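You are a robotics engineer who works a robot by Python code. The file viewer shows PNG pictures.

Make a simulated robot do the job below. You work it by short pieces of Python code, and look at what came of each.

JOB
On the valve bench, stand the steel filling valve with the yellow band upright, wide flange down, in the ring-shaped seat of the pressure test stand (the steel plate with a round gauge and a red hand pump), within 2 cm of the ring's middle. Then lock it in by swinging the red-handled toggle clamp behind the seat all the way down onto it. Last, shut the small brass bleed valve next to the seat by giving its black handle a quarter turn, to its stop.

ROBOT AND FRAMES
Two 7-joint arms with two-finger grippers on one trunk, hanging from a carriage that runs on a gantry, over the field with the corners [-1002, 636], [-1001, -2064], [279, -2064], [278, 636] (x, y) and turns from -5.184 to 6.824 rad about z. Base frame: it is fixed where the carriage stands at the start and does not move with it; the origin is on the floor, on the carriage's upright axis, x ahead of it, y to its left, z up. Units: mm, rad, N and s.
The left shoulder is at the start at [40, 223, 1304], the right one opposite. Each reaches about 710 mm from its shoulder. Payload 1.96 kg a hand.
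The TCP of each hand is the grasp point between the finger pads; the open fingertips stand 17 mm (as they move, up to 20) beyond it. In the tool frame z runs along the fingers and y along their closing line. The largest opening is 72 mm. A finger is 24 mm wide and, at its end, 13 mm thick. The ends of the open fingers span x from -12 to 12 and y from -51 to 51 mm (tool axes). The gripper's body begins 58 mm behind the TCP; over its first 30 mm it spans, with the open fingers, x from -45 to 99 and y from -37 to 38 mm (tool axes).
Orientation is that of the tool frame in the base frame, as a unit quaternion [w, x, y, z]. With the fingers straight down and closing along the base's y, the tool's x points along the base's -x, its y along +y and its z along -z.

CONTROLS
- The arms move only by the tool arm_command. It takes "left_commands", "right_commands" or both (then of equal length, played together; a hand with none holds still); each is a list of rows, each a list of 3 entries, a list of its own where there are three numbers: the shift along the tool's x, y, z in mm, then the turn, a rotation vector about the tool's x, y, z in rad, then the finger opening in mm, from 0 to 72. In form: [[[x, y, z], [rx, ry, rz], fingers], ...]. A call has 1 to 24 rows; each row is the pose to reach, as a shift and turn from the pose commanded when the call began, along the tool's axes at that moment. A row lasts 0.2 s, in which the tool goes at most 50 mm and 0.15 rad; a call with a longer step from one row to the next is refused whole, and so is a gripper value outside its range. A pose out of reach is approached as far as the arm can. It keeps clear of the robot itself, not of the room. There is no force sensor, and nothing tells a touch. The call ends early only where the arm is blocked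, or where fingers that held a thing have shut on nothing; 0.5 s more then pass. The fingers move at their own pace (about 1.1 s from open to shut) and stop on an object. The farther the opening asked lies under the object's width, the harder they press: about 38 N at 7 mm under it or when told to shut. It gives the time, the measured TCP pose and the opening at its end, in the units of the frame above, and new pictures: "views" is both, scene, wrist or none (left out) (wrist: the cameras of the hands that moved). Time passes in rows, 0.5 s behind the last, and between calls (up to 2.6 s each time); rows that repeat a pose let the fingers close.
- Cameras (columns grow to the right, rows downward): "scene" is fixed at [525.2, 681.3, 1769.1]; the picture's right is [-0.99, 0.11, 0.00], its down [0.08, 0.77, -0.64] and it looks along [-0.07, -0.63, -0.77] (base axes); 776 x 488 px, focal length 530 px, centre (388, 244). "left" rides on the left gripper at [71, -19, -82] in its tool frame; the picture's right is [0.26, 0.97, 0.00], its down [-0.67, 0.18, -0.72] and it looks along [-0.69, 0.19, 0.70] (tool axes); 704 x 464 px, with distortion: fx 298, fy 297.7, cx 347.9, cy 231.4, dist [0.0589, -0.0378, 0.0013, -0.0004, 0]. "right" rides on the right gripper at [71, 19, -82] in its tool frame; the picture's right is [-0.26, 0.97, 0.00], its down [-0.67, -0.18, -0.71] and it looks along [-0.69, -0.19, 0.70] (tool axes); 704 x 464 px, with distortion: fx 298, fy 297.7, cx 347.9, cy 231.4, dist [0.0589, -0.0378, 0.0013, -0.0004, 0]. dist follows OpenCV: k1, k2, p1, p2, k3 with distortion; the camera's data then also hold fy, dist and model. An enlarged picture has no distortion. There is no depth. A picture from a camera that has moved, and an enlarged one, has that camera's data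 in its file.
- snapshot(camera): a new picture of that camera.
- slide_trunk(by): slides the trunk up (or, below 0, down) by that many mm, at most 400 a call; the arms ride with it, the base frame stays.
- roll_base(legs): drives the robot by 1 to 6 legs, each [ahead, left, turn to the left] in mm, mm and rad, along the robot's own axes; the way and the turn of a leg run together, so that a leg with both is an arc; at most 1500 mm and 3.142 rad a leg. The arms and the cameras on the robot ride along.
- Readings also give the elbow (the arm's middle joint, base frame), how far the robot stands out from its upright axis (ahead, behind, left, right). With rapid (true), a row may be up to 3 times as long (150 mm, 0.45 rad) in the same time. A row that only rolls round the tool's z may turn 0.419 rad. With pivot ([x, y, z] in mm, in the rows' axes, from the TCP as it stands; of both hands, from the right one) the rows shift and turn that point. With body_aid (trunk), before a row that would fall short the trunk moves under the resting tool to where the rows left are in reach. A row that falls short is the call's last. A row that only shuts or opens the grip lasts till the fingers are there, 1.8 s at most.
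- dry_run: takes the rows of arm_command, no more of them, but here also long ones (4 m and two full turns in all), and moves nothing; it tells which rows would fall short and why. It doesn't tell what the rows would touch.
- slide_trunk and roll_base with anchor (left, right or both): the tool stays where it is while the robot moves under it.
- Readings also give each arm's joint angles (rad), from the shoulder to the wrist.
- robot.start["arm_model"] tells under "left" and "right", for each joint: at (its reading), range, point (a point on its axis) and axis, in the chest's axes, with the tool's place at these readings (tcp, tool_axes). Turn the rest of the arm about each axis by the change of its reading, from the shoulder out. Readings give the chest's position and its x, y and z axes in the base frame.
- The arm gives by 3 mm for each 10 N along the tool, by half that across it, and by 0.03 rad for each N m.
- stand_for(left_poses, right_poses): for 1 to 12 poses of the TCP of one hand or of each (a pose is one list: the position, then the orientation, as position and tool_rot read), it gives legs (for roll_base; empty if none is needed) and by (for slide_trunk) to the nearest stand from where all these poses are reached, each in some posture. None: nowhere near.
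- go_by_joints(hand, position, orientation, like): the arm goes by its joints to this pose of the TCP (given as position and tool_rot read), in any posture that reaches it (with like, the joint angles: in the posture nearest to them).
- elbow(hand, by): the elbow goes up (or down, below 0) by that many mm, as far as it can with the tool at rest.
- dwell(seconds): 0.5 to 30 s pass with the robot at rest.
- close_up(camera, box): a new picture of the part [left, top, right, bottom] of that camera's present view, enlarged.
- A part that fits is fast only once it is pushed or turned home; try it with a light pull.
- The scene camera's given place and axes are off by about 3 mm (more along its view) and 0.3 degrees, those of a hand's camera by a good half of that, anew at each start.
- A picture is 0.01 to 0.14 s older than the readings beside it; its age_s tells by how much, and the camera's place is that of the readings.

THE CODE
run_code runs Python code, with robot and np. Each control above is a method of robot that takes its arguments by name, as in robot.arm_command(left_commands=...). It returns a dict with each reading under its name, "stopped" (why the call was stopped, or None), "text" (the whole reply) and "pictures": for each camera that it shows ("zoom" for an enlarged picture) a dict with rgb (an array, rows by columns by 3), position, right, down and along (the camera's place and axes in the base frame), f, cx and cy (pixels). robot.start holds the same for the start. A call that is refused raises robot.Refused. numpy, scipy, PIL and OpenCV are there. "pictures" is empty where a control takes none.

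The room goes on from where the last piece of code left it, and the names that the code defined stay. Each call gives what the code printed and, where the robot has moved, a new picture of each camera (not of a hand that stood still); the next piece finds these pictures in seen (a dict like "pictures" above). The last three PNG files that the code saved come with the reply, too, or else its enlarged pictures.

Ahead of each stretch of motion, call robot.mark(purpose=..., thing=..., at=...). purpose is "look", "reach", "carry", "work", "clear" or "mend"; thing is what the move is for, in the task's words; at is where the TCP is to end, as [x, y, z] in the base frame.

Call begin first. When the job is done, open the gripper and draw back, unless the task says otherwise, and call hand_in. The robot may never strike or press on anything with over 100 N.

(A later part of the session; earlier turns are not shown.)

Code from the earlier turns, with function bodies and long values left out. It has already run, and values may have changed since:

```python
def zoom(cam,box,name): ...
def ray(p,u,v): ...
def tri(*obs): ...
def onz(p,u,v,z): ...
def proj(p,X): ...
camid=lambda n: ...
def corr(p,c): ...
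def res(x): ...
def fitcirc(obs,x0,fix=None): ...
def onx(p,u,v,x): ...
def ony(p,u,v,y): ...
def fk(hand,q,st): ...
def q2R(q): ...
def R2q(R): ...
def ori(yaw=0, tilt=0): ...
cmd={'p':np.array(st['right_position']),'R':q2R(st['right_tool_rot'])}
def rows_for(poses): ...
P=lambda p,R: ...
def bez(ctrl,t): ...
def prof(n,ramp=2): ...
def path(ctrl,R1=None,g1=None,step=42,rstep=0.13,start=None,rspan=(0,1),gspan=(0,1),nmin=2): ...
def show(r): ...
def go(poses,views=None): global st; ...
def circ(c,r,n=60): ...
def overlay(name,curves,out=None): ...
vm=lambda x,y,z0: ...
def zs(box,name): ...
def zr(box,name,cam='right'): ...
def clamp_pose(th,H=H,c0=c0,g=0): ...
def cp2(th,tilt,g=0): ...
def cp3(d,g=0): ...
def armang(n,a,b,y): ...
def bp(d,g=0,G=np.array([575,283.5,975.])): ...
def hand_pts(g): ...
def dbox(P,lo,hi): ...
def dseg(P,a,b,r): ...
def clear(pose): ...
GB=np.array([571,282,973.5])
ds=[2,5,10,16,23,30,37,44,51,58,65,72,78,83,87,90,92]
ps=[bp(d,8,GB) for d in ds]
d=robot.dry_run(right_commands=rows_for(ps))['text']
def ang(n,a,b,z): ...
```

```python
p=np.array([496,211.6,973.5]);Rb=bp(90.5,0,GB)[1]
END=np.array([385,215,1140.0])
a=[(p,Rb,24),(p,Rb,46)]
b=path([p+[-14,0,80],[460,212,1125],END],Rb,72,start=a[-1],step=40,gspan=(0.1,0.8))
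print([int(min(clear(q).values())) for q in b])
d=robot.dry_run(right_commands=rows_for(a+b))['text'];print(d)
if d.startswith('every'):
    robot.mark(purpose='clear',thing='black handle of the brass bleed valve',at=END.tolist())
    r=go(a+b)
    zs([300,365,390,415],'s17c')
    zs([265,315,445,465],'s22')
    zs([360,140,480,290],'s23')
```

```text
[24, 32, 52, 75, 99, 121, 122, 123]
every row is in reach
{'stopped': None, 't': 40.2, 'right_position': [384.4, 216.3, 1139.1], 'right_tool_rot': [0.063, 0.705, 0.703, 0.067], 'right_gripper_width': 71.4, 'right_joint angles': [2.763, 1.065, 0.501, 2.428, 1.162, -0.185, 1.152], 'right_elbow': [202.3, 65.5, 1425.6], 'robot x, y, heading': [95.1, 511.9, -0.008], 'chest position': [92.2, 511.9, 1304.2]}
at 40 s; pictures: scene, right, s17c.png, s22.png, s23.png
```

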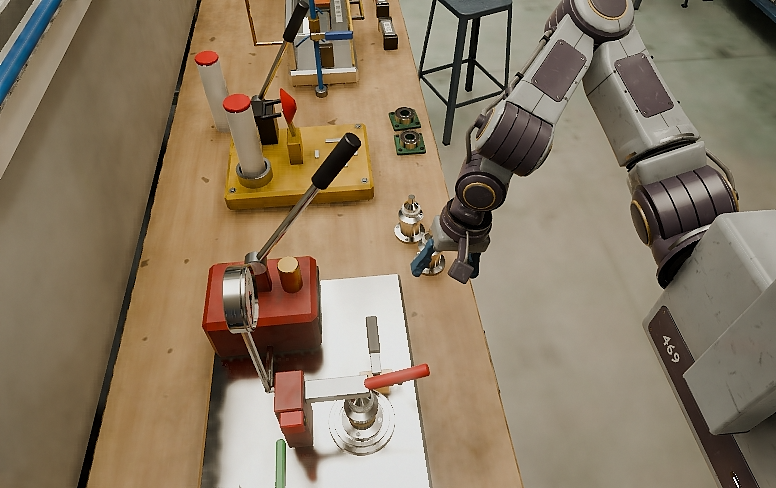

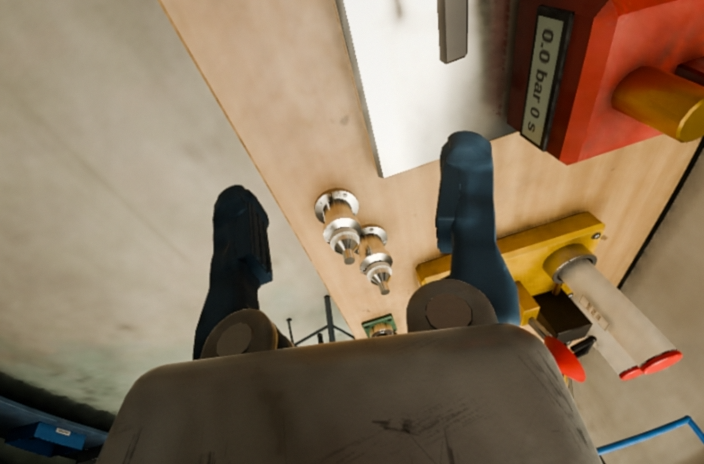

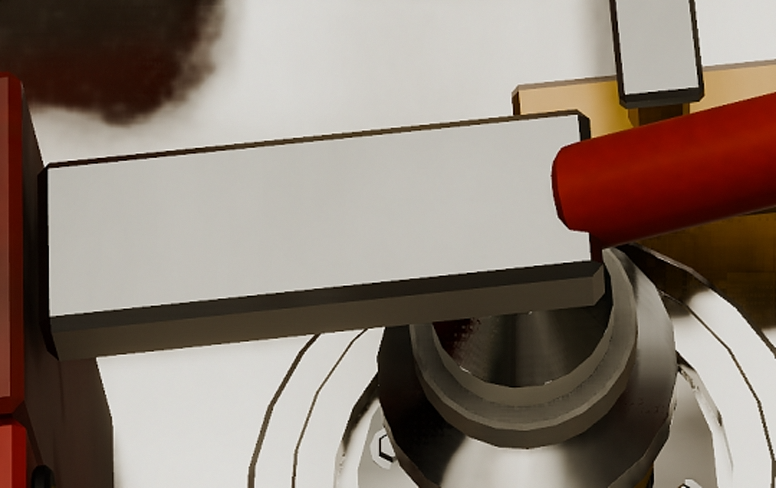

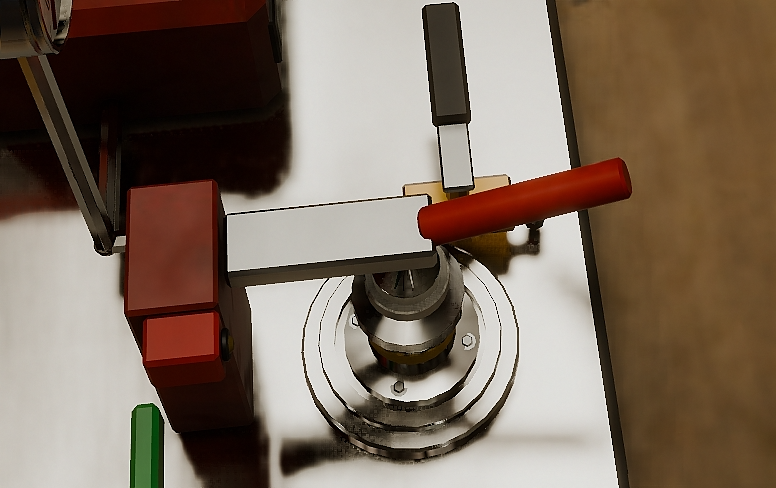

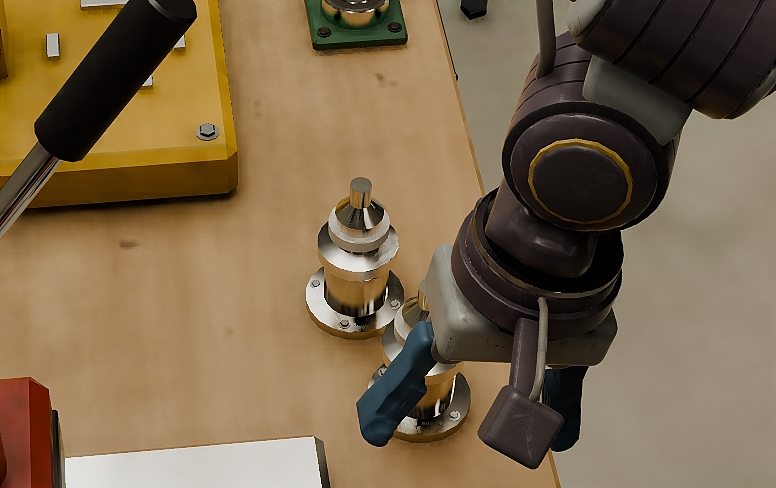

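```python
ang('s22',(458,186),(441,4),968)
armang('s17c',(52,317),(590,262),359.3)
b1=onz('s22',468,340,916);b2=onz('s22',355,320,916);print('valve centre',(b1+b2)/2,'ring (530.7, 346.4)')
```

```text
s22 [500.6 295.2 968. ] [499.6 188.6 968. ] -90.52
[ 607.   359.3 1039.3] [ 517.2  359.3 1039. ] -0.19
valve centre [529.9 345.5 916. ] ring (530.7, 346.4)
at 40 s; pictures: none, as the robot has not moved
```

Request:
hand_in()

```text
Handed in.
```

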